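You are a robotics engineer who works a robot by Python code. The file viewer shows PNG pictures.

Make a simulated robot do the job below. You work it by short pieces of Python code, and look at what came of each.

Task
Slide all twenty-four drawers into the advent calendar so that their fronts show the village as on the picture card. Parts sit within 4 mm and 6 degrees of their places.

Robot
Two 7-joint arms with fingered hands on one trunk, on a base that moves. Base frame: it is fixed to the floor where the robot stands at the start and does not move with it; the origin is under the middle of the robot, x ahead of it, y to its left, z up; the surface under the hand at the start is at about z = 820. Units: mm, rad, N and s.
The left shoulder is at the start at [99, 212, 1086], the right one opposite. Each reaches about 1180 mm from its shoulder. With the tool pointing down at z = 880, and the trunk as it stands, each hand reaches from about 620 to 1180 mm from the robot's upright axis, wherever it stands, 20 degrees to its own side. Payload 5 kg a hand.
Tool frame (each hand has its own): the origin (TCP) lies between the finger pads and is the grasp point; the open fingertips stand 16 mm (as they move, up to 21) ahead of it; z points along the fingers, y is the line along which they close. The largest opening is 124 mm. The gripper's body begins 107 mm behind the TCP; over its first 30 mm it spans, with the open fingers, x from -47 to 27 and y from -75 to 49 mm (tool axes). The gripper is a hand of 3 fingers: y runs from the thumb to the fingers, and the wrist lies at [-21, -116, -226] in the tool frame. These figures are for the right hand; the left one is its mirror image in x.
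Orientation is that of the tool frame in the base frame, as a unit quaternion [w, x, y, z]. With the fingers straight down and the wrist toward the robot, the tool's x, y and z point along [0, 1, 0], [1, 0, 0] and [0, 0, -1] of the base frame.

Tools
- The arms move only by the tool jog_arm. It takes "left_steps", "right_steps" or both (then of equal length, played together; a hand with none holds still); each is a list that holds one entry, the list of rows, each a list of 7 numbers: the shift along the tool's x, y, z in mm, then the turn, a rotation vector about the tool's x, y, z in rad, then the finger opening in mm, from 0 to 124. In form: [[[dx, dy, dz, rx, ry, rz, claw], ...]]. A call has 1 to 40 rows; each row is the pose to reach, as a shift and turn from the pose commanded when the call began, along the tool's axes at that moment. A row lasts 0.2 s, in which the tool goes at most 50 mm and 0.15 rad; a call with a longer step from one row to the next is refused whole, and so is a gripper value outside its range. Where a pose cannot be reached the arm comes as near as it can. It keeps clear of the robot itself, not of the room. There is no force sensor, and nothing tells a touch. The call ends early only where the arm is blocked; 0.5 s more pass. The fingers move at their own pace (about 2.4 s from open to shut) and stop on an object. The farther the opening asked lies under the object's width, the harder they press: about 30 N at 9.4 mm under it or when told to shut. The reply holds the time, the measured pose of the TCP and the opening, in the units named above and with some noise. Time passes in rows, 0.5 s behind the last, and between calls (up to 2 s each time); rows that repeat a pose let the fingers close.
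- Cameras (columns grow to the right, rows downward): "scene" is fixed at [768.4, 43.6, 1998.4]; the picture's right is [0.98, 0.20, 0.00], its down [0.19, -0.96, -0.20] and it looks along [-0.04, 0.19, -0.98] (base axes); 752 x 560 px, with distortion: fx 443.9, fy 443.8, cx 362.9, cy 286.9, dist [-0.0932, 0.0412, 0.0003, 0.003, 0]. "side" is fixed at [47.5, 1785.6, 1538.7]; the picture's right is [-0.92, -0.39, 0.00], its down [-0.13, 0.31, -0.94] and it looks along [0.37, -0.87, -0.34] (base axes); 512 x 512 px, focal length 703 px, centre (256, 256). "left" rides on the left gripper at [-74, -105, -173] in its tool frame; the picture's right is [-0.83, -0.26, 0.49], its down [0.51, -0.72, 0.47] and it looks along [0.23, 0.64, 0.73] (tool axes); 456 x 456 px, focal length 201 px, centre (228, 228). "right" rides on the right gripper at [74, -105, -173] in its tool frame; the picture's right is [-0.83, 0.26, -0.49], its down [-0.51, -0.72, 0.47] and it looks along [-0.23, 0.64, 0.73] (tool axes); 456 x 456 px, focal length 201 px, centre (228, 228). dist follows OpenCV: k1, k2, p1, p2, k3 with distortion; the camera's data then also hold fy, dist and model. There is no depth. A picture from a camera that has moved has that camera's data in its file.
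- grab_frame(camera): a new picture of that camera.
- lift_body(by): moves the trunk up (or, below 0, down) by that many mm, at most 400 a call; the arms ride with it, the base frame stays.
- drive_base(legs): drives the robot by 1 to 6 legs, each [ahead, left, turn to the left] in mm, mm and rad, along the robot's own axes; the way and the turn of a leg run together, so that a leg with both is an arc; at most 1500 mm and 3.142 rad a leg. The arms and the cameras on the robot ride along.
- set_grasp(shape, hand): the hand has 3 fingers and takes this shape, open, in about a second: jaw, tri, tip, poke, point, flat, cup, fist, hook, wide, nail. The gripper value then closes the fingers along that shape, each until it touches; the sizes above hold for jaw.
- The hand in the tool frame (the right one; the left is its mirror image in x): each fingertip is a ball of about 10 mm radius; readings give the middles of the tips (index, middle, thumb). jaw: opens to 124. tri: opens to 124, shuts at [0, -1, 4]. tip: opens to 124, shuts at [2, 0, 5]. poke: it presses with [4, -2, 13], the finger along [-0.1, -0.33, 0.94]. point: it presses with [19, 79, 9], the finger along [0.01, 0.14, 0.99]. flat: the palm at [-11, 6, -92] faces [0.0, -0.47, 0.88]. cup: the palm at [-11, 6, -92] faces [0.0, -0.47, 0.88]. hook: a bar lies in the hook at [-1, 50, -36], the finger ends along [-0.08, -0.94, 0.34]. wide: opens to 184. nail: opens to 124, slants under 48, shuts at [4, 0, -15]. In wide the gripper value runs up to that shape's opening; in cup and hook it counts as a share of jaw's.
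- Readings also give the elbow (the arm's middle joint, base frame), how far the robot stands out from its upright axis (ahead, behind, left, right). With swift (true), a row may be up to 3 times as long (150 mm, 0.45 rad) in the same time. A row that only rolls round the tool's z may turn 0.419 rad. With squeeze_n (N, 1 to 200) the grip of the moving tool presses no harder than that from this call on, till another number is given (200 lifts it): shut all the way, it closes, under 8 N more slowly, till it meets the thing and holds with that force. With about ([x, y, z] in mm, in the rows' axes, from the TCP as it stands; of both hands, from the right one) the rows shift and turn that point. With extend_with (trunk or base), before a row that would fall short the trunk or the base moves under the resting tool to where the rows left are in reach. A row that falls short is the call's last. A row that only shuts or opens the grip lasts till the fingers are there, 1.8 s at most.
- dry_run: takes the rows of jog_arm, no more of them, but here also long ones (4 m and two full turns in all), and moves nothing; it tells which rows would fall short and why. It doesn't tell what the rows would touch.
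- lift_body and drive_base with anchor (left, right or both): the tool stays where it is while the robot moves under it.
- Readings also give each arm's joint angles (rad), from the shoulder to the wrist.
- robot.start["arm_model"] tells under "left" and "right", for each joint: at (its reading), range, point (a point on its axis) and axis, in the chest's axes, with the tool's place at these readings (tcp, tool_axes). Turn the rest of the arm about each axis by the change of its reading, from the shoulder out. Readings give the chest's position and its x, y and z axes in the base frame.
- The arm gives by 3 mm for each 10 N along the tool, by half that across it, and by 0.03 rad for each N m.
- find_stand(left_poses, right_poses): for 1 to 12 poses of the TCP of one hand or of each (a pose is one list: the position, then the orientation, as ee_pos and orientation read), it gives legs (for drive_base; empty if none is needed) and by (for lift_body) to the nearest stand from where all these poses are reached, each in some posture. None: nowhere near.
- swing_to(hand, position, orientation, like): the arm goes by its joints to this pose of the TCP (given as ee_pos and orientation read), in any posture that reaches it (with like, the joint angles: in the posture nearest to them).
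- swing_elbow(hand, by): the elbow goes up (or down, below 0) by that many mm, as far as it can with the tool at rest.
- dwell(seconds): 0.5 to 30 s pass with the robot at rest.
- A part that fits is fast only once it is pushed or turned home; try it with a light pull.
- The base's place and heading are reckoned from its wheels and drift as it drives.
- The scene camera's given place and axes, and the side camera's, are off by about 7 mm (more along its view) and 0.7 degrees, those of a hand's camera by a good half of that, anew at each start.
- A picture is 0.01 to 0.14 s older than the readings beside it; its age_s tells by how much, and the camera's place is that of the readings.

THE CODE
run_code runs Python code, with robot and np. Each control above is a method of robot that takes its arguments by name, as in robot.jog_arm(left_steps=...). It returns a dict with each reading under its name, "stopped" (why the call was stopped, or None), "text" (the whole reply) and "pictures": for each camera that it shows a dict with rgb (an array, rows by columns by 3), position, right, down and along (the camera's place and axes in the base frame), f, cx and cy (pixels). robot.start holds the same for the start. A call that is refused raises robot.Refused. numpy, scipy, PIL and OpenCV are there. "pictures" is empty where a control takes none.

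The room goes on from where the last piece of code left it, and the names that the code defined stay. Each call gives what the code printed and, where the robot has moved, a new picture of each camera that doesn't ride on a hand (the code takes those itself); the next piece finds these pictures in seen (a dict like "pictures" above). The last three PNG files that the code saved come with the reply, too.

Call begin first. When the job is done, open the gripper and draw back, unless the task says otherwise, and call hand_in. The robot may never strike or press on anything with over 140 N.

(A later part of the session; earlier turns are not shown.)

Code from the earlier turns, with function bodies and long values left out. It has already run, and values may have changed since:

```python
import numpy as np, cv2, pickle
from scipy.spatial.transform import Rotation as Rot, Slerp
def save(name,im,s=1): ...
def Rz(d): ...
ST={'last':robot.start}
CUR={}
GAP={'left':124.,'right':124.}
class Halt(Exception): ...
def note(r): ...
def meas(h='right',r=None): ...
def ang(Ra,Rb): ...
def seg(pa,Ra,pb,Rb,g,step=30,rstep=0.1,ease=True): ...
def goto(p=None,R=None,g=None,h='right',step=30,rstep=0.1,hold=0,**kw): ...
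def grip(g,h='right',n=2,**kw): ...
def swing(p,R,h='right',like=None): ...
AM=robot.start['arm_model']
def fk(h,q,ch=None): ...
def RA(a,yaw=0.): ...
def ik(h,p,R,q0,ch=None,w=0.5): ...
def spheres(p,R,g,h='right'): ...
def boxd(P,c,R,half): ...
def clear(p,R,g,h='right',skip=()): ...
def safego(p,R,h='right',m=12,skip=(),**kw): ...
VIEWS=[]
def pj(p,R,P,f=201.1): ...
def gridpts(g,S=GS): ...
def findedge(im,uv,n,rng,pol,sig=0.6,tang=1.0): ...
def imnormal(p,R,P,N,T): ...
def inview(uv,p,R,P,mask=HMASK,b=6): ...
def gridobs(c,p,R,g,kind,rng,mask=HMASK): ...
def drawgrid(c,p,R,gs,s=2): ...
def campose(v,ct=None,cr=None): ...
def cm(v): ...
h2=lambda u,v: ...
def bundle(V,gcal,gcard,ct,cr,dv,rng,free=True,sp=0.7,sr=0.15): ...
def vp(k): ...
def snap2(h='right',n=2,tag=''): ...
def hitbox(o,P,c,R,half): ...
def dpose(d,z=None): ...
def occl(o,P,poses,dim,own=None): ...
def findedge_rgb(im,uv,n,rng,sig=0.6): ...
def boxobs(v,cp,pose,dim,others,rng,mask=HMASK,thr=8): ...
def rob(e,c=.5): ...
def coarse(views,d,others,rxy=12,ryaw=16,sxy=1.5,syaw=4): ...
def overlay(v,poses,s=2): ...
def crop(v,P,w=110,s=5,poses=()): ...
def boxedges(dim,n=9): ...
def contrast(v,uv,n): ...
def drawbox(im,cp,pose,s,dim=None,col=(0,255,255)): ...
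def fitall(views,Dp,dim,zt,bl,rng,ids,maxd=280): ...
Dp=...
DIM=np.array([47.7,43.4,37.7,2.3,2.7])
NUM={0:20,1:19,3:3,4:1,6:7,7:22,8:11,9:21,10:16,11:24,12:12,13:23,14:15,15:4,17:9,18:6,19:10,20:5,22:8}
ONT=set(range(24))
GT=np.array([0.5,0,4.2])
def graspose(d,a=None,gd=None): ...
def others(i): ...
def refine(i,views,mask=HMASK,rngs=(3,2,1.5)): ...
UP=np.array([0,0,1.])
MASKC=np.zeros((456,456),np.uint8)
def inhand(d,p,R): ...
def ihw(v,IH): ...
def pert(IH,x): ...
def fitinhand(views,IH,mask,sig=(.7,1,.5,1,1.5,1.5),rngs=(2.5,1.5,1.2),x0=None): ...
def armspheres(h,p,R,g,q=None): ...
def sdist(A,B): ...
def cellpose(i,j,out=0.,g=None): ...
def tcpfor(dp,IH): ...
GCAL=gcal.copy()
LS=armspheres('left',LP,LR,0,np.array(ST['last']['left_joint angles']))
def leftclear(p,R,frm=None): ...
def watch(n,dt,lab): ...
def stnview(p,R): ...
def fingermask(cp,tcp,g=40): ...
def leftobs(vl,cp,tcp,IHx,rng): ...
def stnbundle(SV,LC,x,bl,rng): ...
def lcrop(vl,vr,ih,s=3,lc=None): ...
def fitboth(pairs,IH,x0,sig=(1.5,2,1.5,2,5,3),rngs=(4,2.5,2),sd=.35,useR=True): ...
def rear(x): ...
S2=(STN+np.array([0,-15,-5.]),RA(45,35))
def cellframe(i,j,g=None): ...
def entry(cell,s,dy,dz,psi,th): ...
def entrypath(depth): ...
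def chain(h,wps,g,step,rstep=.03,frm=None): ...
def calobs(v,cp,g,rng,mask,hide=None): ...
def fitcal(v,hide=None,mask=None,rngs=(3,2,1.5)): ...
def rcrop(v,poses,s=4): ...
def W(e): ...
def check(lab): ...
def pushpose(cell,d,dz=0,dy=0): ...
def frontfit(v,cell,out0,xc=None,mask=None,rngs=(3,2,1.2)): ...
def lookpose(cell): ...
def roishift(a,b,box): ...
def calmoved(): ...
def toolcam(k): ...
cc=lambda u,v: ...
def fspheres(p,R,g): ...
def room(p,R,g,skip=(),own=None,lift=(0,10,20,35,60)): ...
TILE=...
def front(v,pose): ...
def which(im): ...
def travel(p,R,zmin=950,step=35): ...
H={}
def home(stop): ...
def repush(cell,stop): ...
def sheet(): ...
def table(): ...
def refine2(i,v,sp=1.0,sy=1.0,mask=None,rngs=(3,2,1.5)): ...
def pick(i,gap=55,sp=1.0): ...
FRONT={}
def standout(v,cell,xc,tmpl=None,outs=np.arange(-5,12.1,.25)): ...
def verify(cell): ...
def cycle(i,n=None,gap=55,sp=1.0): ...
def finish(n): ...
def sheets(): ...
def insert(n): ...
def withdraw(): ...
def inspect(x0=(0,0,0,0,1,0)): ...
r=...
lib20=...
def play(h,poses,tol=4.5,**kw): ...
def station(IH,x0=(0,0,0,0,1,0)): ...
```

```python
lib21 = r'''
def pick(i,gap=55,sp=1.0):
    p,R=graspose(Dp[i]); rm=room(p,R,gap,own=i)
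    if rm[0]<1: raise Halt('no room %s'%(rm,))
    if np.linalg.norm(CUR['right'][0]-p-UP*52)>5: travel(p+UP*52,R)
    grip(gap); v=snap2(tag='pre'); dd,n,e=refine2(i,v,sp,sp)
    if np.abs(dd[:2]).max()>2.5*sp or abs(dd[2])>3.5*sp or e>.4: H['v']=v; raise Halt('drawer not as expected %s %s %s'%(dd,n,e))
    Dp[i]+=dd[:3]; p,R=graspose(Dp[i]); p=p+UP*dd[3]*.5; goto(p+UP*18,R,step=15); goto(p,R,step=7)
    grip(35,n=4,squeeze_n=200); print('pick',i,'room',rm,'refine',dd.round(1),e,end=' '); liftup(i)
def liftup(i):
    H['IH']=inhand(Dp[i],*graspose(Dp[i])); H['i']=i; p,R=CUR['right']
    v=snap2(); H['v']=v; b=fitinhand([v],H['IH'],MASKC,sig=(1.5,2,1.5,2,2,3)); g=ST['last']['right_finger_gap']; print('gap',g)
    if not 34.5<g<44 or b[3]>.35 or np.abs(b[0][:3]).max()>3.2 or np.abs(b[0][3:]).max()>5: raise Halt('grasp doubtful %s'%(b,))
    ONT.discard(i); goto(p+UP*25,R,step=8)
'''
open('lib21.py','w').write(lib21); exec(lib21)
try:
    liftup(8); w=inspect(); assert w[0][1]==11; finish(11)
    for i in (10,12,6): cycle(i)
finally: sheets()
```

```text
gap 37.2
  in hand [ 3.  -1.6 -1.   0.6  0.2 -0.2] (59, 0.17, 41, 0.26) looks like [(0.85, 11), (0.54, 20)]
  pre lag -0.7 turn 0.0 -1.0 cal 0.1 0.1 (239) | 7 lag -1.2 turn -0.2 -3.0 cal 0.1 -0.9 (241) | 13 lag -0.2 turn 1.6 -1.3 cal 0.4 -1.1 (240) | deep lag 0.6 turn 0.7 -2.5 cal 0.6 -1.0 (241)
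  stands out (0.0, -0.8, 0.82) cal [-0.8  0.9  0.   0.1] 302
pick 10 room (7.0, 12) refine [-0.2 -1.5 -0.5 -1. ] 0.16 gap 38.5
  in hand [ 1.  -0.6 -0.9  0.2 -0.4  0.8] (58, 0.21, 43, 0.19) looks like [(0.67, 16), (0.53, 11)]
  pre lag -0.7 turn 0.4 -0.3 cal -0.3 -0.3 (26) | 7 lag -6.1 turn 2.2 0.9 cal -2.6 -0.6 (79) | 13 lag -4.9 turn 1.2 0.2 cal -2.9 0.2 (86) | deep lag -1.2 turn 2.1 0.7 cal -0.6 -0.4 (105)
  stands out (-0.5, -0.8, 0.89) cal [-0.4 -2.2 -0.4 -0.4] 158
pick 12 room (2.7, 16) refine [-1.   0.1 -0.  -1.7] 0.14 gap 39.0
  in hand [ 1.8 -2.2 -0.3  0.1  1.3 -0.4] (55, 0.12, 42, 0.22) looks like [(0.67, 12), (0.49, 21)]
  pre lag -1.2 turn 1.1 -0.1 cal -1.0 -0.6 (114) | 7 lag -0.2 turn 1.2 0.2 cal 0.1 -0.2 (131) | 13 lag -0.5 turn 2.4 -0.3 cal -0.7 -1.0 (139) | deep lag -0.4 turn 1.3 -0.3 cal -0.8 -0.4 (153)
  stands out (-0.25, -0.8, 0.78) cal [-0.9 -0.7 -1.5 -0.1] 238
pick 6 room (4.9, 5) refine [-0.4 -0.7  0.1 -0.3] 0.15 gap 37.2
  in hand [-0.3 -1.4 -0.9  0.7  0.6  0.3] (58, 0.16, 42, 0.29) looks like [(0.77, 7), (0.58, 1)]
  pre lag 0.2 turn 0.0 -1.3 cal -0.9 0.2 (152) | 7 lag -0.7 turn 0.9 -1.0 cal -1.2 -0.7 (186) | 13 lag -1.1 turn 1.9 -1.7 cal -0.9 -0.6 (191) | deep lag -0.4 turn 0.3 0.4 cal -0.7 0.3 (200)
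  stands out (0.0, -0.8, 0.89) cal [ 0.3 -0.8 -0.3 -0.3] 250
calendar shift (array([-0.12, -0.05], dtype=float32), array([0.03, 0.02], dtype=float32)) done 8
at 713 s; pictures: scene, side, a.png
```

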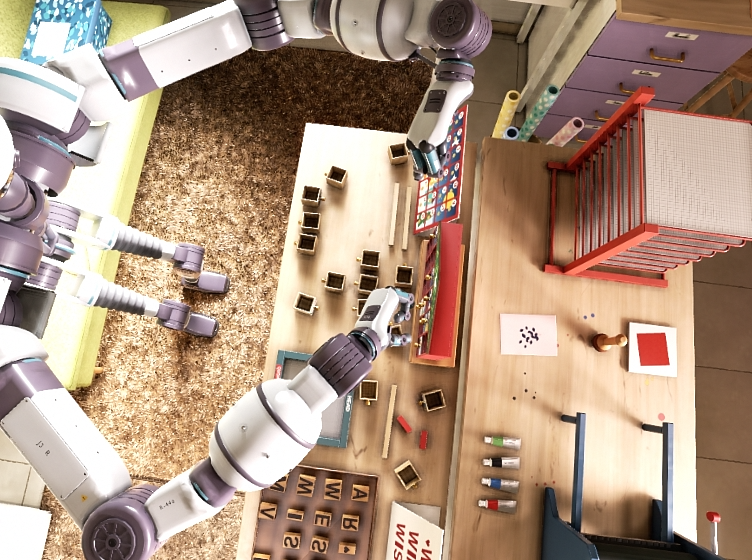

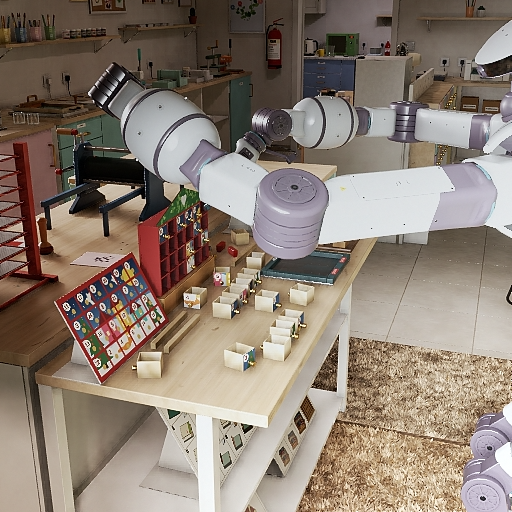

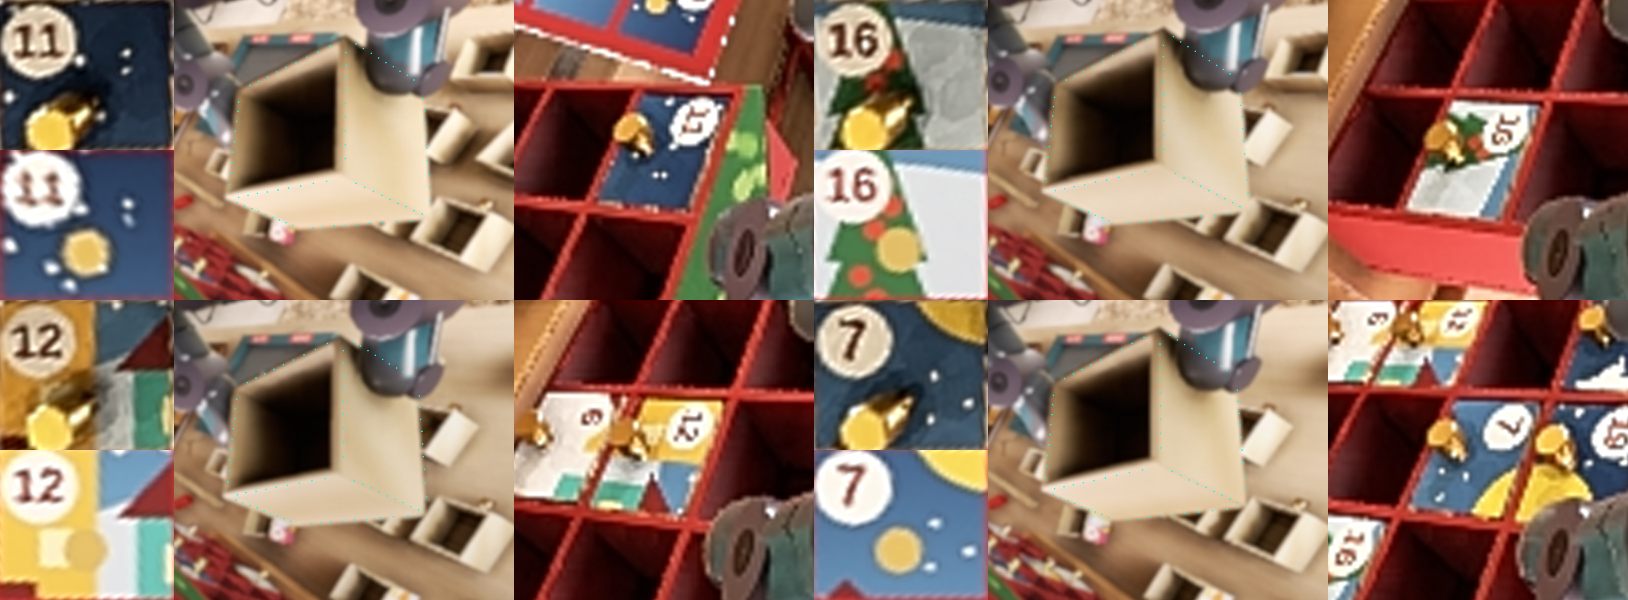

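```python
lib22 = r'''
QN=np.array([2.2,0.5,-1.9,1.9,1.0,-.7,.2])
def topgrasp(d,k,a=0.,off=0.,z=None):
    """k: tool yaw = drawer yaw + 90k ; off: shift along the pinched walls"""
    p,Rd=dpose(d); ty=d[2]+90*k; R=RA(a,ty); z=z or (30.5 if k%2 else 28)
    return p+UP*z+Rz(ty)@np.array([off,0,0])-R@GT,R,(DIM[0] if k%2 else DIM[1])
def reach(p,R):
    yaw=np.degrees(np.arctan2(-R[0,1],R[1,1])); yaw=yaw-360 if yaw>90 else yaw; q0=QN.copy(); q0[6]=np.clip(.2-np.radians(yaw),-2.8,2.8); q0[5]=-.9
    q,e=ik('right',p,R,q0); rg=np.array(AM['right']['range']); return e<.5 and (np.minimum(q-rg[:,0],rg[:,1]-q)[2:]>.03).all()
def options(i,margin=10):
    out=[]
    for k in range(-4,5):
        ty=Dp[i][2]+90*k
        if not -150<=ty<=50: continue
        best=None
        for a in (0,15,30):
            for off in (0,-8,8):
                p,R,w=topgrasp(Dp[i],k,a,off); rm=room(p,R,w+margin,own=i); sc=min(rm[0],6)-a*.04-abs(off)*.1
                if best is None or sc>best[0]: best=(sc,k,round(ty),a,off,rm,p,R)
        out.append(best[1:6]+(bool(reach(*best[6:])),round(sdist(spheres(best[6]+UP*50,best[7],50),LS))))
    return out
def table(top=True):
    for i in sorted(ONT):
        p,R=graspose(Dp[i]); rm=room(p,R,55,own=i); ok=rm[0]>=1 and -45<Dp[i][2]<32
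        print(i,NUM.get(i),Dp[i].round(0),'DIRECT' if ok else '',rm,'' if ok or not top else [o for o in options(i) if o[4][0]>-3])
'''
open('lib22.py','w').write(lib22); exec(lib22)
table()
```

```text
2 None [ 758.  673. -156.]  (-12.6, 'card') [(1, -66, 0, 0, (2.1, 2), True, 22), (2, 24, 0, 0, (17.0, 'table'), False, 51)]
3 3 [601. 568.  -9.]  (-3.8, 5) [(-1, -99, 0, 0, (3.8, 3), True, 21), (0, -9, 0, 0, (15.0, 5), True, 124)]
5 None [ 544.  498. -179.]  (-7.1, 3) [(1, -89, 0, 0, (2.1, 5), True, 54), (2, 1, 0, 0, (4.4, 7), True, 179)]
7 22 [562. 421.   6.]  (-13.9, 9) [(-1, -84, 0, 0, (3.8, 7), True, 127)]
9 21 [564. 359.   2.]  (-12.1, 7) [(-1, -88, 0, 0, (3.8, 9), True, 171)]
11 24 [740. 349.   4.]  (-6.4, 14) [(-1, -86, 0, 0, (3.8, 11), True, 148)]
13 23 [661. 271.   1.]  (-0.1, 16) [(-1, -89, 0, 0, (3.8, 13), True, 238), (0, 1, 0, 0, (17.0, 'table'), True, 218)]
14 15 [747. 281.   1.]  (-6.5, 11) [(-1, -89, 0, 0, (3.8, 14), True, 173)]
15 4 [836. 322. -86.]  (-19.7, 'plinth') [(1, 4, 15, 0, (2.0, 15), True, 139)]
16 None [590. 198. 173.]  (-1.0, 13) [(-3, -97, 0, 0, (2.1, 16), True, 292), (-2, -7, 0, 0, (17.0, 'table'), True, 315)]
17 9 [756. 217.   9.]  (-5.7, 14) [(-1, -81, 0, 0, (3.8, 17), True, 217)]
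19 10 [767. 145.   2.]  (-6.2, 17) [(-1, -88, 0, 8, (3.1, 20), True, 265), (0, 2, 0, 8, (1.5, 17), True, 294)]
20 5 [839. 161. -66.]  (-9.6, 19) [(1, 24, 15, 0, (2.0, 20), True, 284)]
21 None [802.  14.  99.]  (-0.0, 'frame') [(-2, -81, 0, 0, (3.7, 'frame'), True, 369), (-1, 9, 0, 0, (3.8, 21), True, 405)]
22 8 [964.  21.  24.]  (-5.9, 'sign') [(-1, -66, 0, 0, (3.8, 22), True, 361), (0, 24, 0, 0, (17.0, 'table'), False, 413)]
23 None [ 929. -173.  128.]  (-63.2, 'sign') [(-3, -142, 30, 0, (2.0, 23), True, 361), (-2, -52, 30, 0, (16.9, 'table'), True, 499)]
at 713 s; pictures: none, as the robot has not moved
```

```python
lib23 = r'''
def plan(i,k,a,off,yaws,margin=10,near=None):
    old=Dp[i].copy(); c=[]
    for yw in yaws:
        for x in range(580,770,20):
            for y in range(130,660,20):
                d=np.array([x,y,yw],float)
                dm=min([np.linalg.norm(Dp[j,:2]-d[:2]) for j in ONT if j!=i]+[999])
                if dm<80 or (x>730 and 350<y<620): continue
                c.append((np.linalg.norm(d[:2]-(old[:2] if near is None else near))-1.5*min(dm,120)+abs(((yw+180)%360)-180),d))
    try:
        for _,d in sorted(c,key=lambda t:t[0])[:150]:
            Dp[i]=d; p,R,w=topgrasp(d,k,a,off)
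            if room(p,R,w+margin,skip=(i,))[0]<8 or sdist(spheres(p+UP*70,R,50),LS)<35: continue
            yn=((d[2]+180)%360)-180
            if -45<yn<32:
                p2,R2=graspose(d)
                if room(p2,R2,55,skip=(i,))[0]<8 or not reach(p2,R2): continue
            if reach(p,R) and reach(p+UP*70,R): return d
    finally: Dp[i]=old
    raise Halt('no place')
def yawpath(p0,y0,p1,y1,a,g,step=30,ystep=6.5):
    n=int(max(3,np.ceil(max(np.linalg.norm(p1-p0)/step,abs(y1-y0)/ystep)))); v=np.r_[.33,.66,np.ones(n-1),.66,.33]; ts=np.cumsum(v)/v.sum()
    a0,a1=a if isinstance(a,tuple) else (a,a)
    return [(p0+(p1-p0)*t,RA(a0+(a1-a0)*t,y0+(y1-y0)*t),g) for t in ts]
def toolyaw(R):
    y=np.degrees(np.arctan2(-R[0,1],R[1,1])); return y-360 if y>90 else y
def toolpitch(R):
    z=Rz(-toolyaw(R))@R[:,2]; return np.degrees(np.arctan2(z[0],-z[2]))
def checked(rows,m=8,ml=20):
    for p,R,g in rows:
        c=clear(p,R,g,skip=('drawers','table')); l=sdist(spheres(p,R,50),LS)
        if min(c.values())<m or l<ml: raise Halt('path %s %s left %.0f'%(p,c,l))
    return rows
def over(p,R,z=930,via=None):
    """empty or laden: rise, turn and cross at a safe height, stop above p"""
    p0,R0=CUR['right']; g=GAP['right']; a=np.r_[p0[:2],max(z,p0[2])]; rows=seg(p0,R0,a,R0,g,25) if a[2]>p0[2]+1 else []
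    if via is not None: rows+=seg(a,R0,via,R0,g,30); a=np.array(via,float)
    b=np.r_[p[:2],max(z,p[2])]; rows+=yawpath(a,toolyaw(R0),b,toolyaw(R),(toolpitch(R0),toolpitch(R)),g)
    if b[2]>p[2]+1: rows+=seg(b,R,p,R,g,20)
    play('right',checked(rows))
def away():
    p0,R0=CUR['right']
    if p0[0]>790 and 60<p0[1]<470 and p0[2]>940: goto(np.array([760,p0[1],p0[2]]),step=30)
def transfer(i,k,a,off,yaws,margin=10,sp=1.0,near=None,dest=None,via=None):
    d=plan(i,k,a,off,yaws,margin,near) if dest is None else np.array(dest,float); p,R,w=topgrasp(Dp[i],k,a,off); rm=room(p,R,w+margin,skip=(i,))
    if rm[0]<1: raise Halt('no room %s'%(rm,))
    away(); over(p+UP*55,R,via=via); grip(w+margin); v=snap2(); H['v']=v; dd,n,e=refine2(i,v,sp,sp)
    if np.abs(dd[:2]).max()>2.5*sp or abs(dd[2])>3.5*sp or e>.45: raise Halt('drawer not as expected %s %s %s'%(dd,n,e))
    Dp[i]+=dd[:3]; p,R,w=topgrasp(Dp[i],k,a,off); dz=UP*dd[3]*.5; goto(p+dz+UP*16,R,step=15); goto(p+dz,R,step=6)
    r=grip(w-7,n=4,squeeze_n=200); g=r['right_finger_gap']; H['v1']=snap2()
    print('move',i,'room',rm,'refine',dd.round(1),e,'gap',g,'to',d)
    goto(p+UP*25,R,step=8); p2,R2,_=topgrasp(d,k,a,off); over(p2+UP*30,R2,z=925); H['v2']=snap2()
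    goto(p2+UP*8,R2,step=10); goto(p2+UP*.3,R2,step=3,hold=1); grip(w+margin,n=3); goto(p2+UP*18,R2,step=8); goto(p2+UP*60,R2,step=20)
    Dp[i]=d; Dp[i,2]=((d[2]+180)%360)-180; v=snap2(); H['v']=v; dd,n,e=refine2(i,v,2,3,rngs=(4,3,2,1.5)); Dp[i]+=dd[:3]; print('  set down',dd.round(1),n,e)
def cycle(i,n=None,gap=55,sp=1.0):
    p,R=graspose(Dp[i])
    if toolpitch(CUR['right'][1])<32 or abs(toolyaw(CUR['right'][1]))>45: over(p+UP*52,R)
    pick(i,gap,sp); w=inspect(); n=n or NUM.get(i)
    if n is None:
        left=set(range(1,25))-set(NUM.values()); w2=[t for t in w if t[1] in left]
        if w2 and w2[0]==w[0] and w[0][0]>.55 and (len(w2)<2 or w2[0][0]-w2[1][0]>.15): n=NUM[i]=w[0][1]
    if n is None or w[0][1]!=n or w[0][0]<.45: save('b.png',H['front'],2); raise Halt('which? %s expected %s'%(w,n))
    return finish(n)
'''
open('lib23.py','w').write(lib23); exec(lib23)
print(plan(16,-2,0,0,[30,25,20]))
transfer(16,-2,0,0,[30,25,20]); print(ST['last']['right_joint angles'],ST['last']['right_elbow'])
save('a.png',np.hstack([H['v1']['rgb'][120:400,90:330],H['v2']['rgb'][120:400,90:330],overlay(H['v'],[dpose(Dp[16])],1)[120:400,90:330]]),2)
```

```text
[580. 190.  20.]
move 16 room (17.0, 'table') refine [ 2.5 -1.3 -0.6 -0.1] 0.13 gap 37.7 to [580. 190.  20.]
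  set down [-0.3  1.9 -0.1 -0.2] 53 0.14
[2.22, 0.332, -1.981, 2.025, 1.41, -1.81, 2.897] [519.9, -117.5, 1302.3]
at 743 s; pictures: scene, side, a.png
```

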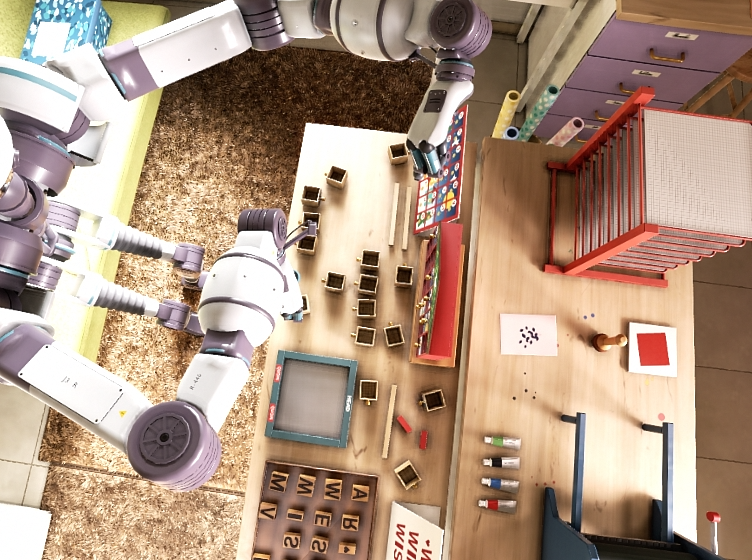

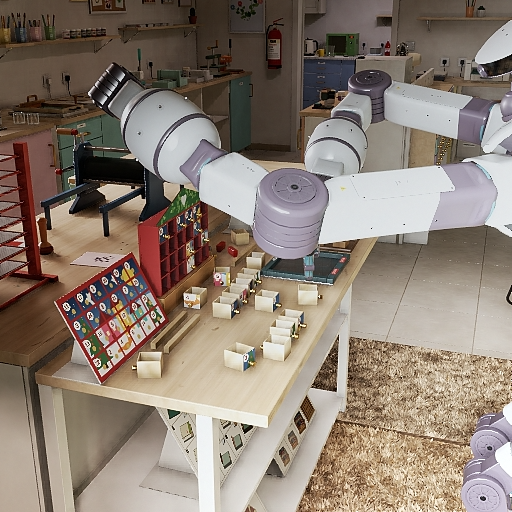

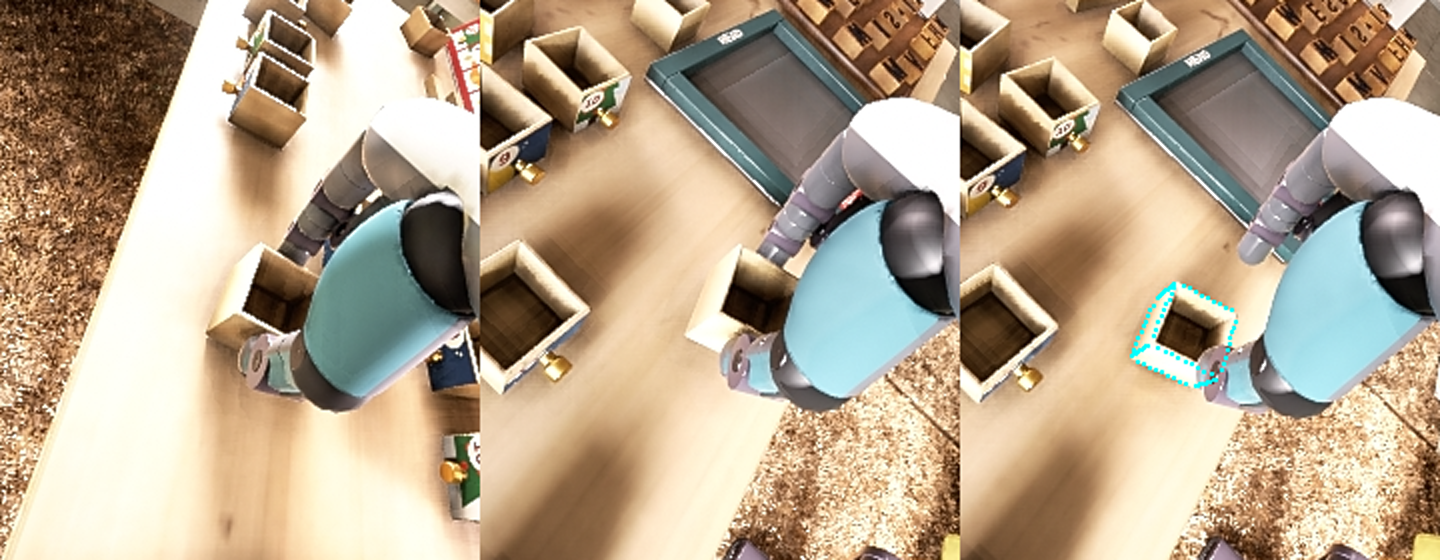

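```python
try:
    cycle(16); cycle(13)
finally: sheets()
table()
```

```text
pick 16 room (14.4, 'table') refine [ 0.8 -0.9  1.2 -0.1] 0.15 gap 38.7
  in hand [ 0.9 -2.5 -1.3  0.4  2.   0.3] (57, 0.15, 41, 0.25) looks like [(0.56, 2), (0.27, 4)]
  pre lag -1.2 turn 1.6 -1.0 cal 0.1 -0.7 (73) | 7 lag 0.1 turn 3.4 -0.6 cal 0.4 -1.1 (64) | 13 lag 0.1 turn 3.8 -0.4 cal 0.1 -1.4 (61) | deep lag -0.5 turn 1.4 -0.5 cal -0.5 -0.6 (60)
  stands out (-0.5, -0.8, 0.81) cal [-1.5 -0.5 -1.3 -0.1] 158
pick 13 room (14.4, 'table') refine [-0.3 -1.2 -0.4 -1.6] 0.17 gap 37.6
  in hand [ 1.4 -1.2 -0.5  0.8 -0.4  0.5] (58, 0.18, 44, 0.32) looks like [(0.72, 11), (0.64, 20)]
calendar shift (array([-0.15, -0.1 ], dtype=float32), array([-0.03,  0.04], dtype=float32)) done 9
Traceback (most recent call last):
  File "code50", line 3, in <module>
    cycle(16); cycle(13)
               ~~~~~^^^^
Halt: which? [(0.72, 11), (0.64, 20), (0.62, 23)] expected 23
at 817 s; pictures: scene, side, b.png, a.png
```

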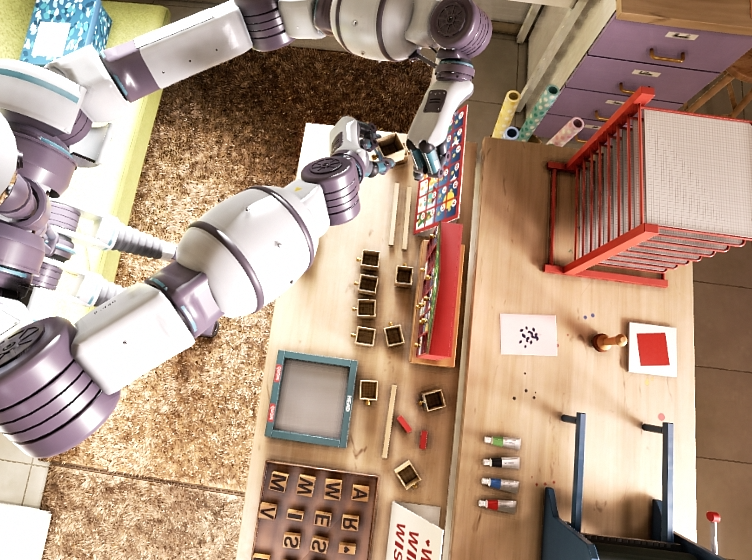

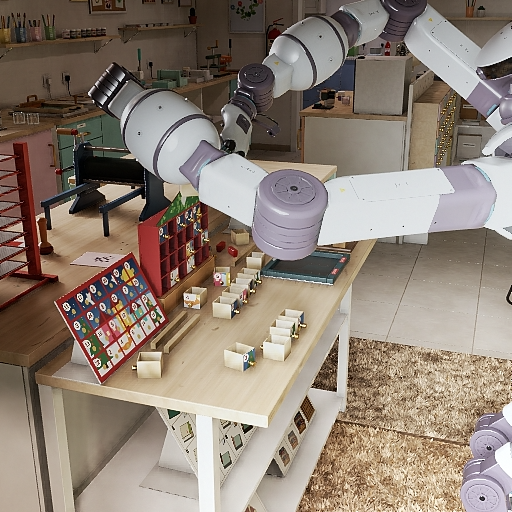

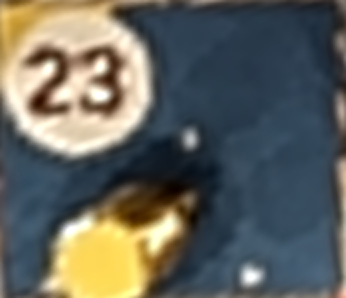

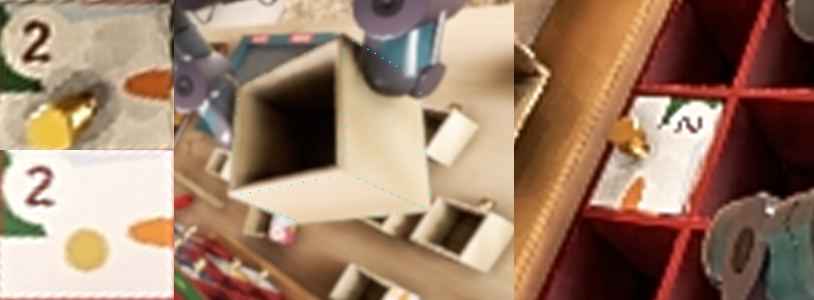

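```python
lib24 = r'''
def which(im):
    m=np.zeros(im.shape[:2],bool); m[8:-8,8:-8]=True; m[60:150,15:115]=False; m[:,150:]=False
    def nz(a):
        a=cv2.GaussianBlur(a.astype(np.float32),(0,0),1.8); g=a.mean(2); hp=(g-cv2.GaussianBlur(g,(0,0),8))[18:66,12:66].ravel()
        a=np.log(a+25); ch=(a-a.mean(2,keepdims=True))[m]; l=a.mean(2)[m]; v=np.r_[((ch-ch.mean(0))*2).ravel(),l-l.mean()]; hp=hp-hp.mean()
        return v/np.linalg.norm(v),hp/np.linalg.norm(hp)
    A=[nz(np.roll(im,(dy,dx),(0,1))) for dx in range(-6,7,2) for dy in range(-6,7,2)]; sc=[]
    for n,t in TILE.items():
        b=nz(t); sc.append((round(max(float(a[0]@b[0]+a[1]@b[1])/2 for a in A),2),n))
    return sorted(sc,reverse=True)[:3]
def elbow(zt=1230,lim=1340):
    z=ST['last']['right_elbow'][2]
    if z>lim:
        r=note(robot.swing_elbow(hand='right',by=float(zt-z))); print('  elbow',z,'->',r['right_elbow'][2],r['stopped'] or '')
        if np.linalg.norm(meas('right',r)[0]-CUR['right'][0])>6: note(robot.dwell(seconds=1))
def inspect(x0=(0,0,0,0,1,0)):
    travel(np.array([715,430,1090.]),RA(45,25),zmin=940,step=30); elbow()
    x,st,vl,vr=station(H['IH'],x0); x2,sg,st=fitboth([(vl,vr)],H['IH'],x); x=x2
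    H['x']=x; H['IHx']=pert(H['IH'],x+np.array([0,0,0,0,.3,0])); H['vl'],H['vr']=vl,vr; H['front']=front(vr,ihw(vr,pert(H['IH'],x))); w=which(H['front'])
    print('  in hand',x.round(1),st,'looks like',w[:2])
    if st[1]>.4 or st[3]>.38 or st[0]<35 or np.abs(x[3:]).max()>8: raise Halt('in-hand fit doubtful')
    return w
'''
open('lib24.py','w').write(lib24); exec(lib24)
print(which(H['front']),[ (n,which(f)[:2]) for n,f in FRONT.items()]); print(ST['last']['right_elbow'],ST['last']['right_joint angles'])
try:
    w=inspect(H['x']); print(meas()[0]-CUR['right'][0]); finish(23)
finally: sheets()
table()
```

```text
[(0.95, 23), (0.8, 20), (0.72, 21)] [(20, [(0.93, 20), (0.76, 23)]), (6, [(0.94, 6), (0.46, 9)]), (19, [(0.96, 19), (0.71, 17)]), (1, [(0.95, 1), (0.66, 9)]), (11, [(0.94, 11), (0.78, 23)]), (16, [(0.94, 16), (0.63, 18)]), (12, [(0.94, 12), (0.56, 21)]), (7, [(0.97, 7), (0.6, 1)]), (2, [(0.93, 2), (0.46, 8)])]
[445.5, -37.3, 1523.3] [2.754, 0.148, -2.234, 1.6, 0.201, 0.375, 0.908]
  elbow 1486.9 -> 1237.6 
  in hand [ 0.9 -0.9 -1.1  0.7  0.6  0.7] (61, 0.23, 46, 0.28) looks like [(0.97, 23), (0.76, 20)]
[ 0.   0.9 -1.8]
  pre lag -0.1 turn -0.4 -0.3 cal -1.1 -0.2 (115) | 7 lag -2.1 turn 2.4 0.2 cal -1.3 -0.1 (152) | 13 lag -1.5 turn 2.7 -0.1 cal -1.6 -0.6 (159) | deep lag -0.8 turn 2.1 0.5 cal -1.2 -0.4 (174)
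  stands out (0.0, -0.8, 0.89) cal [-0.8 -1.8  0.1 -0.1] 193
calendar shift (array([-0.07, -0.01], dtype=float32), array([-0.03, -0.02], dtype=float32)) done 10
2 None [ 758.  673. -156.]  (-12.6, 'card') [(1, -66, 0, 0, (2.1, 2), True, 22), (2, 24, 0, 0, (17.0, 'table'), False, 51)]
3 3 [601. 568.  -9.]  (-3.8, 5) [(-1, -99, 0, 0, (3.8, 3), True, 21), (0, -9, 0, 0, (15.0, 5), True, 124)]
5 None [ 544.  498. -179.]  (-7.1, 3) [(1, -89, 0, 0, (2.1, 5), True, 54), (2, 1, 0, 0, (4.4, 7), True, 179)]
7 22 [562. 421.   6.]  (-13.9, 9) [(-1, -84, 0, 0, (3.8, 7), True, 127)]
9 21 [564. 359.   2.]  (-12.1, 7) [(-1, -88, 0, 0, (3.8, 9), True, 171)]
11 24 [740. 349.   4.]  (-6.4, 14) [(-1, -86, 0, 0, (3.8, 11), True, 148)]
14 15 [747. 281.   1.]  (-6.5, 11) [(-1, -89, 0, 0, (3.8, 14), True, 173)]
15 4 [836. 322. -86.]  (-19.7, 'plinth') [(1, 4, 15, 0, (2.0, 15), True, 139)]
17 9 [756. 217.   9.]  (-5.7, 14) [(-1, -81, 0, 0, (3.8, 17), True, 217)]
19 10 [767. 145.   2.]  (-6.2, 17) [(-1, -88, 0, 8, (3.1, 20), True, 265), (0, 2, 0, 8, (1.5, 17), True, 294)]
20 5 [839. 161. -66.]  (-9.6, 19) [(1, 24, 15, 0, (2.0, 20), True, 284)]
21 None [802.  14.  99.]  (-0.0, 'frame') [(-2, -81, 0, 0, (3.7, 'frame'), True, 369), (-1, 9, 0, 0, (3.8, 21), True, 405)]
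22 8 [964.  21.  24.]  (-5.9, 'sign') [(-1, -66, 0, 0, (3.8, 22), True, 361), (0, 24, 0, 0, (17.0, 'table'), False, 413)]
23 None [ 929. -173.  128.]  (-63.2, 'sign') [(-3, -142, 30, 0, (2.0, 23), True, 361), (-2, -52, 30, 0, (16.9, 'table'), True, 499)]
at 857 s; pictures: scene, side, a.png
```

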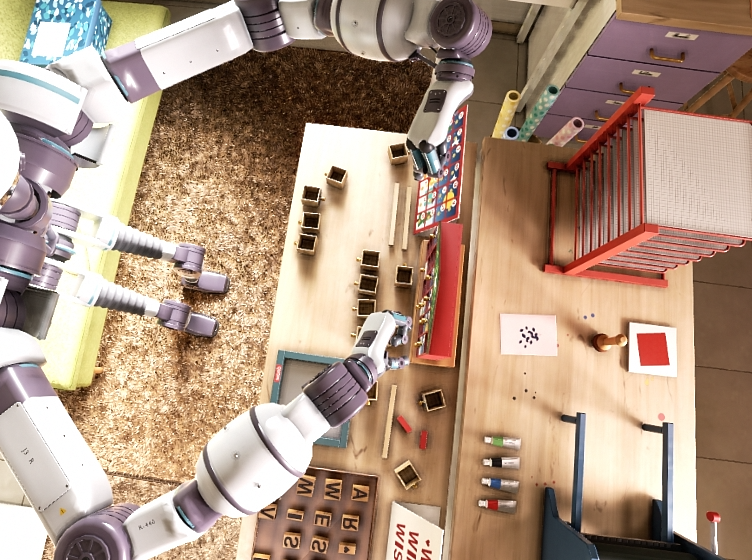

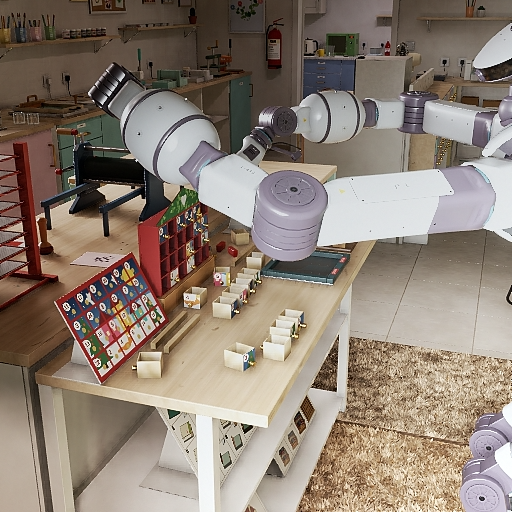

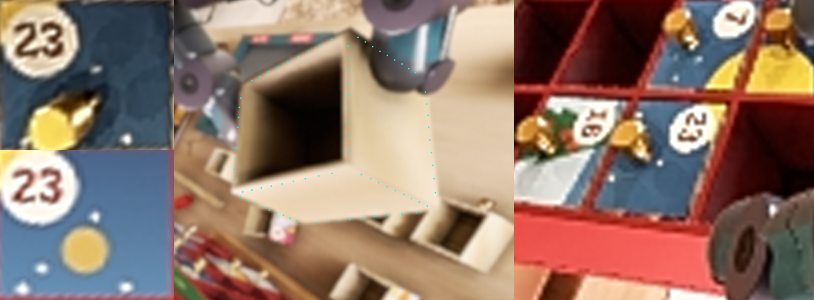

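```python
GCAL[1]-=.25; GCAL[2]-=.25
try:
    transfer(14,-1,0,0,[4],near=np.array([640,290])); save('b.png',np.hstack([H['v1']['rgb'][170:370,130:300],H['v2']['rgb'][170:370,130:300],overlay(H['v'],[dpose(Dp[14])],1)[170:370,130:300]]),2)
    cycle(14); cycle(11)
finally: sheets()
table(False)
```

```text
calendar shift (array([-0.02,  0.11], dtype=float32), array([0.04, 0.03], dtype=float32)) done 10
Traceback (most recent call last):
  File "code52", line 4, in <module>
    transfer(14,-1,0,0,[4],near=np.array([640,290])); save('b.png',np.hstack([H['v1']['rgb'][170:370,130:300],H['v2']['rgb'][170:370,130:300],overlay(H['v'],[dpose(Dp[14])],1)[170:370,130:300]]),2)
    ~~~~~~~~^^^^^^^^^^^^^^^^^^^^^^^^^^^^^^^^^^^^^^^^
Halt: stopped=None want [747.36 280.98 909.5 ] got [753.5 220.6 977.2] ang 37.8 | ['time: 862.6', 'right hand out of reach, approached as far as the arm can: row 12 (row 12: joint 5, 7 at its end (1 is at the shoulder); short by 14.0 mm and 0.122 rad)', "right joints allow a turn about the tool's z of: [0.0, -6.283]", 'trunk travel left (down, up): [-424.0, 139.0]']
at 864 s; pictures: scene, side
```

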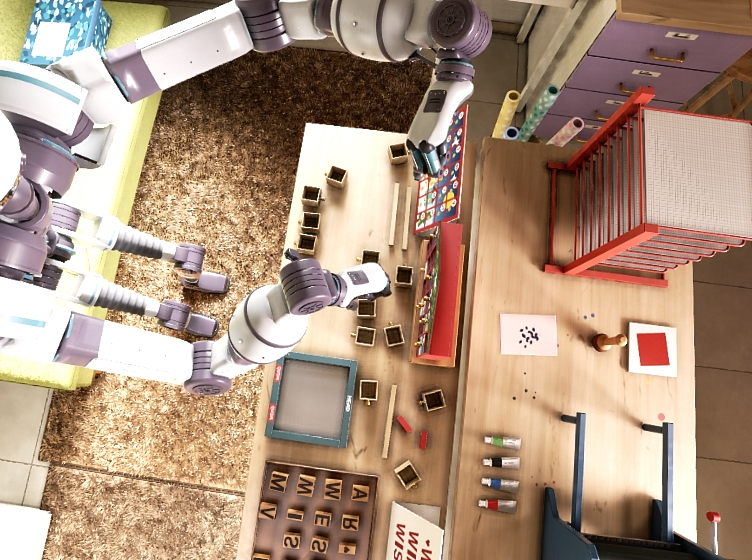

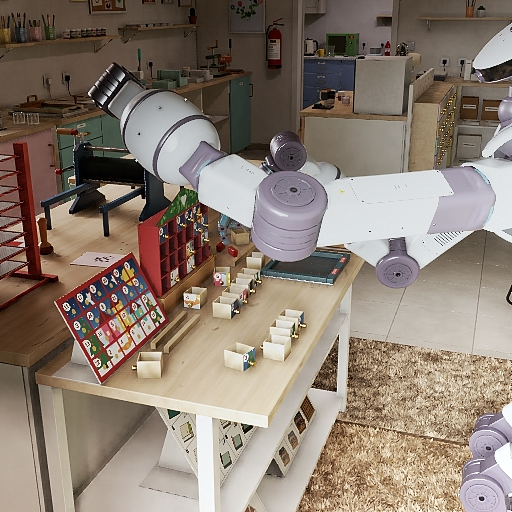

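```python
r=ST['last']; print(r['right_joint angles'],r['right_elbow'],r['right_ee_pos'],toolyaw(meas()[1]),toolpitch(meas()[1]))
for v in VIEWS[-70:]:
    if v['h']=='right': print(v['cmd'][0].round(0),np.round(v['q'],1),fk('right',np.array(v['q']))[2][3].round(0)[2]) if (v is VIEWS[-1] or np.random.rand()<.3) else None
q=np.array(r['right_joint angles']); C,rr=armspheres('right',*meas(),52,q); print('to table',(boxd(C,(800,100,800),Rz(4.4),(300,660,20))-rr).round(0))
```

```text
[1.196, 0.077, -0.449, 1.871, -2.857, 1.787, 3.018] [399.5, -15.1, 889.5] [753.5, 220.6, 977.2] -53.4213362580606 13.767805797180667
[ 726.  482. 1189.] [ 2.2  0.3 -1.4  1.6  1.8 -0.8 -1.2] 1290.0
[ 726.  482. 1189.] [ 2.2  0.3 -1.5  1.6  1.9 -0.8 -1.2] 1300.0
[ 827.  282. 1031.] [ 2.1  0.6 -1.7  1.8  1.1 -0.4 -0.6] 1250.0
[ 854.  287. 1035.] [ 2.2  0.6 -1.7  1.7  1.2 -0.5 -0.6] 1265.0
[ 870.  288. 1035.] [ 2.2  0.5 -1.7  1.6  1.3 -0.5 -0.6] 1265.0
[720. 442. 848.] [ 1.8  0.3 -1.7  1.8  0.5 -0.7  0. ] 1120.0
[ 863.  387. 1035.] [ 2.2  0.3 -1.9  1.5  1.2 -0.4 -0.4] 1295.0
[ 835.  374. 1096.] [ 2.3  0.4 -1.8  1.6  1.6 -0.6 -0.6] 1343.0
[638. 360. 901.] [ 2.   0.4 -1.9  2.1  0.3 -1.   0.4] 1189.0
[637. 358. 848.] [ 1.9  0.4 -1.9  2.1  0.2 -1.   0.5] 1150.0
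[ 726.  482. 1189.] [ 2.3  0.3 -1.7  1.6  2.1 -0.6 -1.3] 1357.0
[870. 141. 949.] [ 2.5  0.5 -2.5  1.7  1.2  0.1 -0.3] 1386.0
[881. 142. 949.] [ 2.5  0.5 -2.5  1.6  1.2  0.1 -0.2] 1394.0
[ 852.  129. 1010.] [ 2.7  0.5 -2.6  1.7  0.2  0.2  0.8] 1444.0
[862. 240. 948.] [ 2.4  0.4 -2.4  1.6 -0.  -0.1  1. ] 1358.0
[ 726.  482. 1189.] [ 2.   0.3 -1.3  1.6  1.7 -0.9 -1.2] 1230.0
[836. 185. 988.] [ 1.8  0.8 -1.5  1.8  1.3 -0.5 -1. ] 1154.0
[862. 190. 991.] [ 1.9  0.7 -1.5  1.7  1.3 -0.6 -0.9] 1165.0
[ 849.  178. 1053.] [ 2.   0.7 -1.5  1.7  1.6 -0.7 -0.9] 1204.0
[580. 190. 912.] [ 2.2  0.3 -2.   2.   1.4 -1.8  2.9] 1289.0
[563. 186. 901.] [ 2.3  0.9 -2.3  2.3  0.2 -0.3  0.3] 1293.0
[564. 185. 849.] [ 2.2  0.9 -2.3  2.3  0.1 -0.2  0.3] 1241.0
[824. 333. 902.] [ 2.2  0.4 -2.2  1.7 -0.2 -0.3  0.8] 1288.0
[838. 325. 967.] [ 2.5  0.2 -2.4  1.6  0.2 -0.   1. ] 1414.0
[643. 270. 848.] [ 2.2  0.5 -2.3  2.1  0.  -0.7  0.7] 1269.0
[864. 140. 991.] [ 2.   0.8 -1.6  1.7 -1.7  0.5  2.2] 1198.0
[870. 141. 992.] [ 2.   0.8 -1.6  1.7 -1.7  0.5  2.2] 1197.0
[ 852.  129. 1053.] [ 2.1  0.8 -1.6  1.7 -1.4  0.7  2.1] 1240.0
to table [142. 172. 201. 140. 146. 157. 186. 206. 236. 273. 297. 283. 298. 274. 215. 165. 130.  95.  62.  46. 145. 240. 335. 430.]
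at 864 s; pictures: none, as the robot has not moved
```

```python
CUR['right']=meas(); p,R=CUR['right']
play('right',yawpath(p,toolyaw(R),np.array([690,150,1080.]),-25,(toolpitch(R),20),52),tol=18)
r=ST['last']; print(r['right_joint angles'],r['right_elbow'],r['right_ee_pos'],CUR['right'][0])
play('right',seg(*CUR['right'],np.array([600,40,1130.]),RA(35,-10),52),tol=18); r=ST['last']; print(r['right_joint angles'],r['right_elbow'],r['right_ee_pos'])
tp,tR=np.array([600,40,1130.]),RA(35,-10); qn,e=ik('right',tp,tR,np.array([2.1,1.1,-1.5,2.3,.8,-1.,-.2])); print(qn,e)
q=np.array(r['right_joint angles']); print(np.array([fk('right',q+(qn-q)*t)[0] for t in np.linspace(0,1,7)]).round())
```

```text
[1.306, 0.326, -0.387, 2.07, -2.304, 1.84, 2.761] [421.1, -133.1, 939.3] [689.8, 151.4, 1079.2] [ 690.  150. 1080.]
[1.203, 0.604, -0.162, 2.351, -1.981, 1.765, 2.522] [351.8, -261.5, 953.2] [601.6, 42.5, 1129.8]
[ 2.15  1.24 -1.4   2.35  1.41 -0.94 -0.38] 0.001245848665888464
[[ 601.   43. 1129.]
 [ 522.  183. 1196.]
 [ 434.  251. 1290.]
 [ 447.  265. 1386.]
 [ 558.  238. 1391.]
 [ 645.  156. 1277.]
 [ 600.   40. 1130.]]
at 868 s; pictures: scene, side
```

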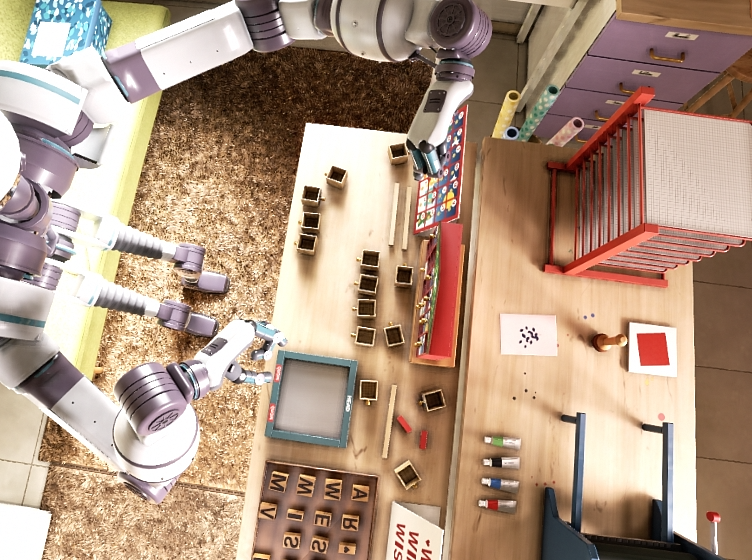

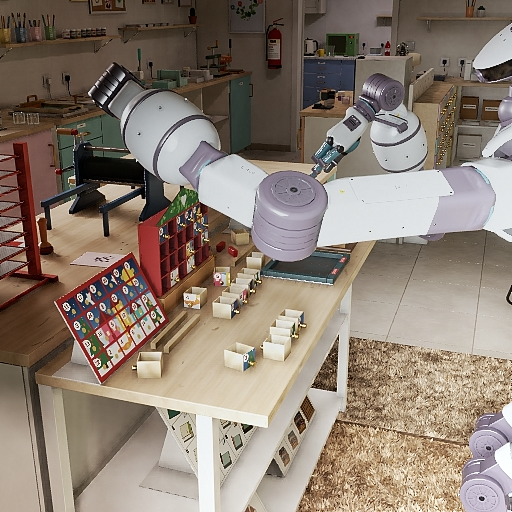

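```python
try:
    swing(tp,tR,like=qn)
except robot.Refused as e:
    print('refused',e)
    qm=q+(qn-q)*.55; pm,Rm,_=fk('right',qm); swing(pm,Rm,like=qm); print(ST['last']['right_joint angles']); swing(tp,tR,like=qn)
r=note(robot.dwell(seconds=1)); print(r['right_joint angles'],r['right_elbow'],r['right_ee_pos'],r['left_ee_pos'],r['chest position'])
```

```text
[2.03, 1.23, -1.302, 2.354, 1.381, -0.969, -0.384] [255.9, -435.0, 1242.9] [600.3, 41.3, 1129.3] [844.1, 425.4, 1225.9] [44.3, 218.4, 1245.1]
at 875 s; pictures: scene, side
```

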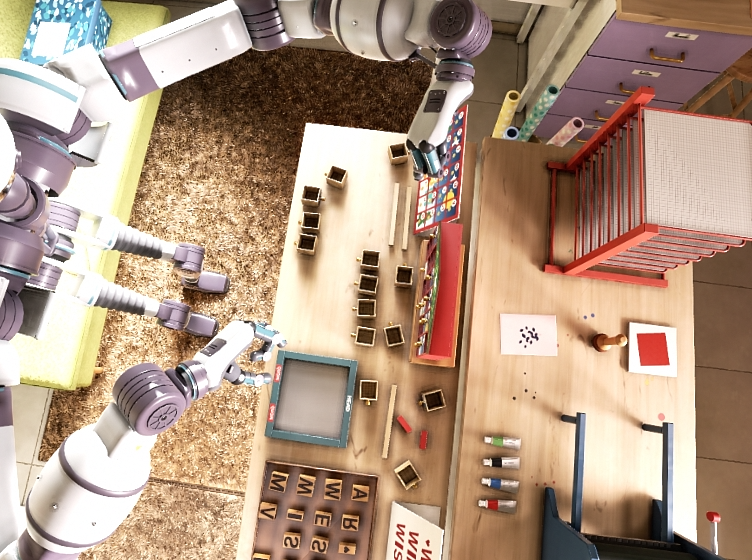

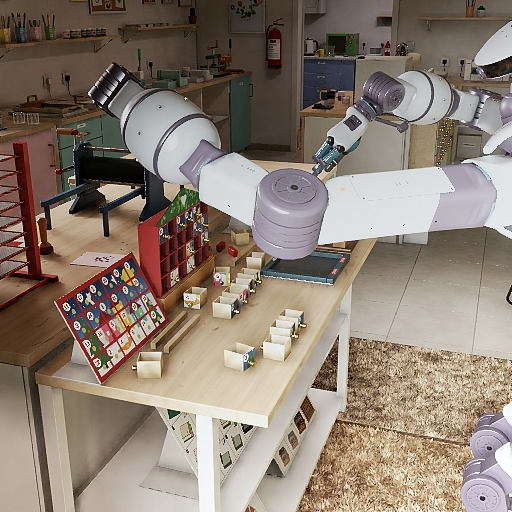

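```python
lib25 = r'''
def elbow(zt=1170,lim=1225):
    z=ST['last']['right_elbow'][2]
    if z>lim:
        r=note(robot.swing_elbow(hand='right',by=float(zt-z)))
        if r['stopped']: raise Halt(r['text'])
        if np.linalg.norm(meas('right',r)[0]-CUR['right'][0])>4: note(robot.dwell(seconds=1))
    if ST['last']['right_joint angles'][5]>-.1: raise Halt('wrist flipped %s'%ST['last']['right_joint angles'])
def dryrows(poses):
    p0,R0=CUR['right']; k=int(np.ceil(len(poses)/38)); ch=poses[k-1::k]+[poses[-1]]
    rows=[[float(v) for v in list(R0.T@(np.asarray(p,float)-p0))+list(Rot.from_matrix(R0.T@R).as_rotvec())+[g]] for p,R,g in ch]
    t=robot.dry_run(right_steps=[rows])['text']
    if not t.startswith('every row is in reach'): raise Halt('dry run: '+t)
def over(p,R,z=930,via=None):
    if ST['last']['right_joint angles'][5]>-.1: raise Halt('wrist flipped %s'%ST['last']['right_joint angles'])
    p0,R0=CUR['right']; g=GAP['right']; a=np.r_[p0[:2],max(z,p0[2])]; rows=seg(p0,R0,a,R0,g,25) if a[2]>p0[2]+1 else []
    if via is not None: rows+=seg(a,R0,via,R0,g,30); a=np.array(via,float)
    b=np.r_[p[:2],max(z,p[2])]; rows+=yawpath(a,toolyaw(R0),b,toolyaw(R),(toolpitch(R0),toolpitch(R)),g)
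    if b[2]>p[2]+1: rows+=seg(b,R,p,R,g,20)
    checked(rows); dryrows(rows); play('right',rows)
def shots(i): save('b.png',np.hstack([H['v1']['rgb'][190:350,140:290],H['v2']['rgb'][190:350,140:290],overlay(H['v'],[dpose(Dp[i])],1)[190:350,140:290]]),2)
'''
open('lib25.py','w').write(lib25); exec(lib25)
try:
    transfer(14,-1,0,0,[4],near=np.array([640,290])); shots(14)
    cycle(14); cycle(11)
finally: sheets(); print(ST['last']['right_joint angles'],ST['last']['right_elbow'])
table(False)
```

```text
move 14 room (16.4, 15) refine [-1.6  0.4 -0.7 -0.5] 0.2 gap 43.6 to [640. 270.   4.]
  set down [-0.8  0.4  0.4 -0.2] 55 0.12
pick 14 room (14.0, 9) refine [ 0.9 -1.4 -0.4 -0.1] 0.16 gap 39.0
  in hand [-1.3  0.2 -1.2  0.6  0.6 -0.4] (58, 0.13, 48, 0.25) looks like [(0.95, 15), (0.48, 19)]
  pre lag 0.2 turn -0.2 -0.6 cal 0.4 -1.4 (127) | 7 lag -1.1 turn -0.2 -0.2 cal 0.1 -1.0 (126) | 13 lag -0.8 turn -0.1 -0.6 cal 0.7 -1.3 (125) | deep lag -0.8 turn -0.6 -0.3 cal 0.3 -0.9 (130)
  stands out (0.5, -0.4, 0.91) cal [-0.6  0.6 -0.1 -0.2] 228
pick 11 room (14.4, 'table') refine [-0.1 -0.9 -0.3 -1.4] 0.18 gap 38.7
  in hand [ 0.5 -0.9  0.2 -0.1 -0.1  1.5] (60, 0.22, 43, 0.28) looks like [(0.93, 24), (0.59, 23)]
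  pre lag 0.2 turn -0.5 -2.1 cal 1.1 -1.2 (203) | 7 lag -0.0 turn -0.5 -2.0 cal 1.0 -0.8 (208) | 13 lag 0.7 turn 0.0 -2.0 cal 1.1 -0.9 (210) | deep lag -0.3 turn 0.2 -2.1 cal 0.5 -1.2 (205)
  stands out (0.0, -0.8, 0.85) cal [ 0.   0.9 -1.2 -0.1] 284
calendar shift (array([-0.07,  0.04], dtype=float32), array([0.  , 0.01], dtype=float32)) done 12
[1.95, 0.478, -1.417, 1.613, 1.304, -0.806, -0.684] [502.5, -182.6, 1197.6]
2 None [ 758.  673. -156.]  (-12.6, 'card') 
3 3 [601. 568.  -9.]  (-3.8, 5) 
5 None [ 544.  498. -179.]  (-7.1, 3) 
7 22 [562. 421.   6.]  (-13.9, 9) 
9 21 [564. 359.   2.]  (-12.1, 7) 
15 4 [836. 322. -86.]  (-19.7, 'plinth') 
17 9 [756. 217.   9.]  (-3.9, 19) 
19 10 [767. 145.   2.]  (-6.2, 17) 
20 5 [839. 161. -66.]  (-9.6, 19) 
21 None [802.  14.  99.]  (-0.0, 'frame') 
22 8 [964.  21.  24.]  (-5.9, 'sign') 
23 None [ 929. -173.  128.]  (-63.2, 'sign')
at 998 s; pictures: scene, side, b.png, a.png
```

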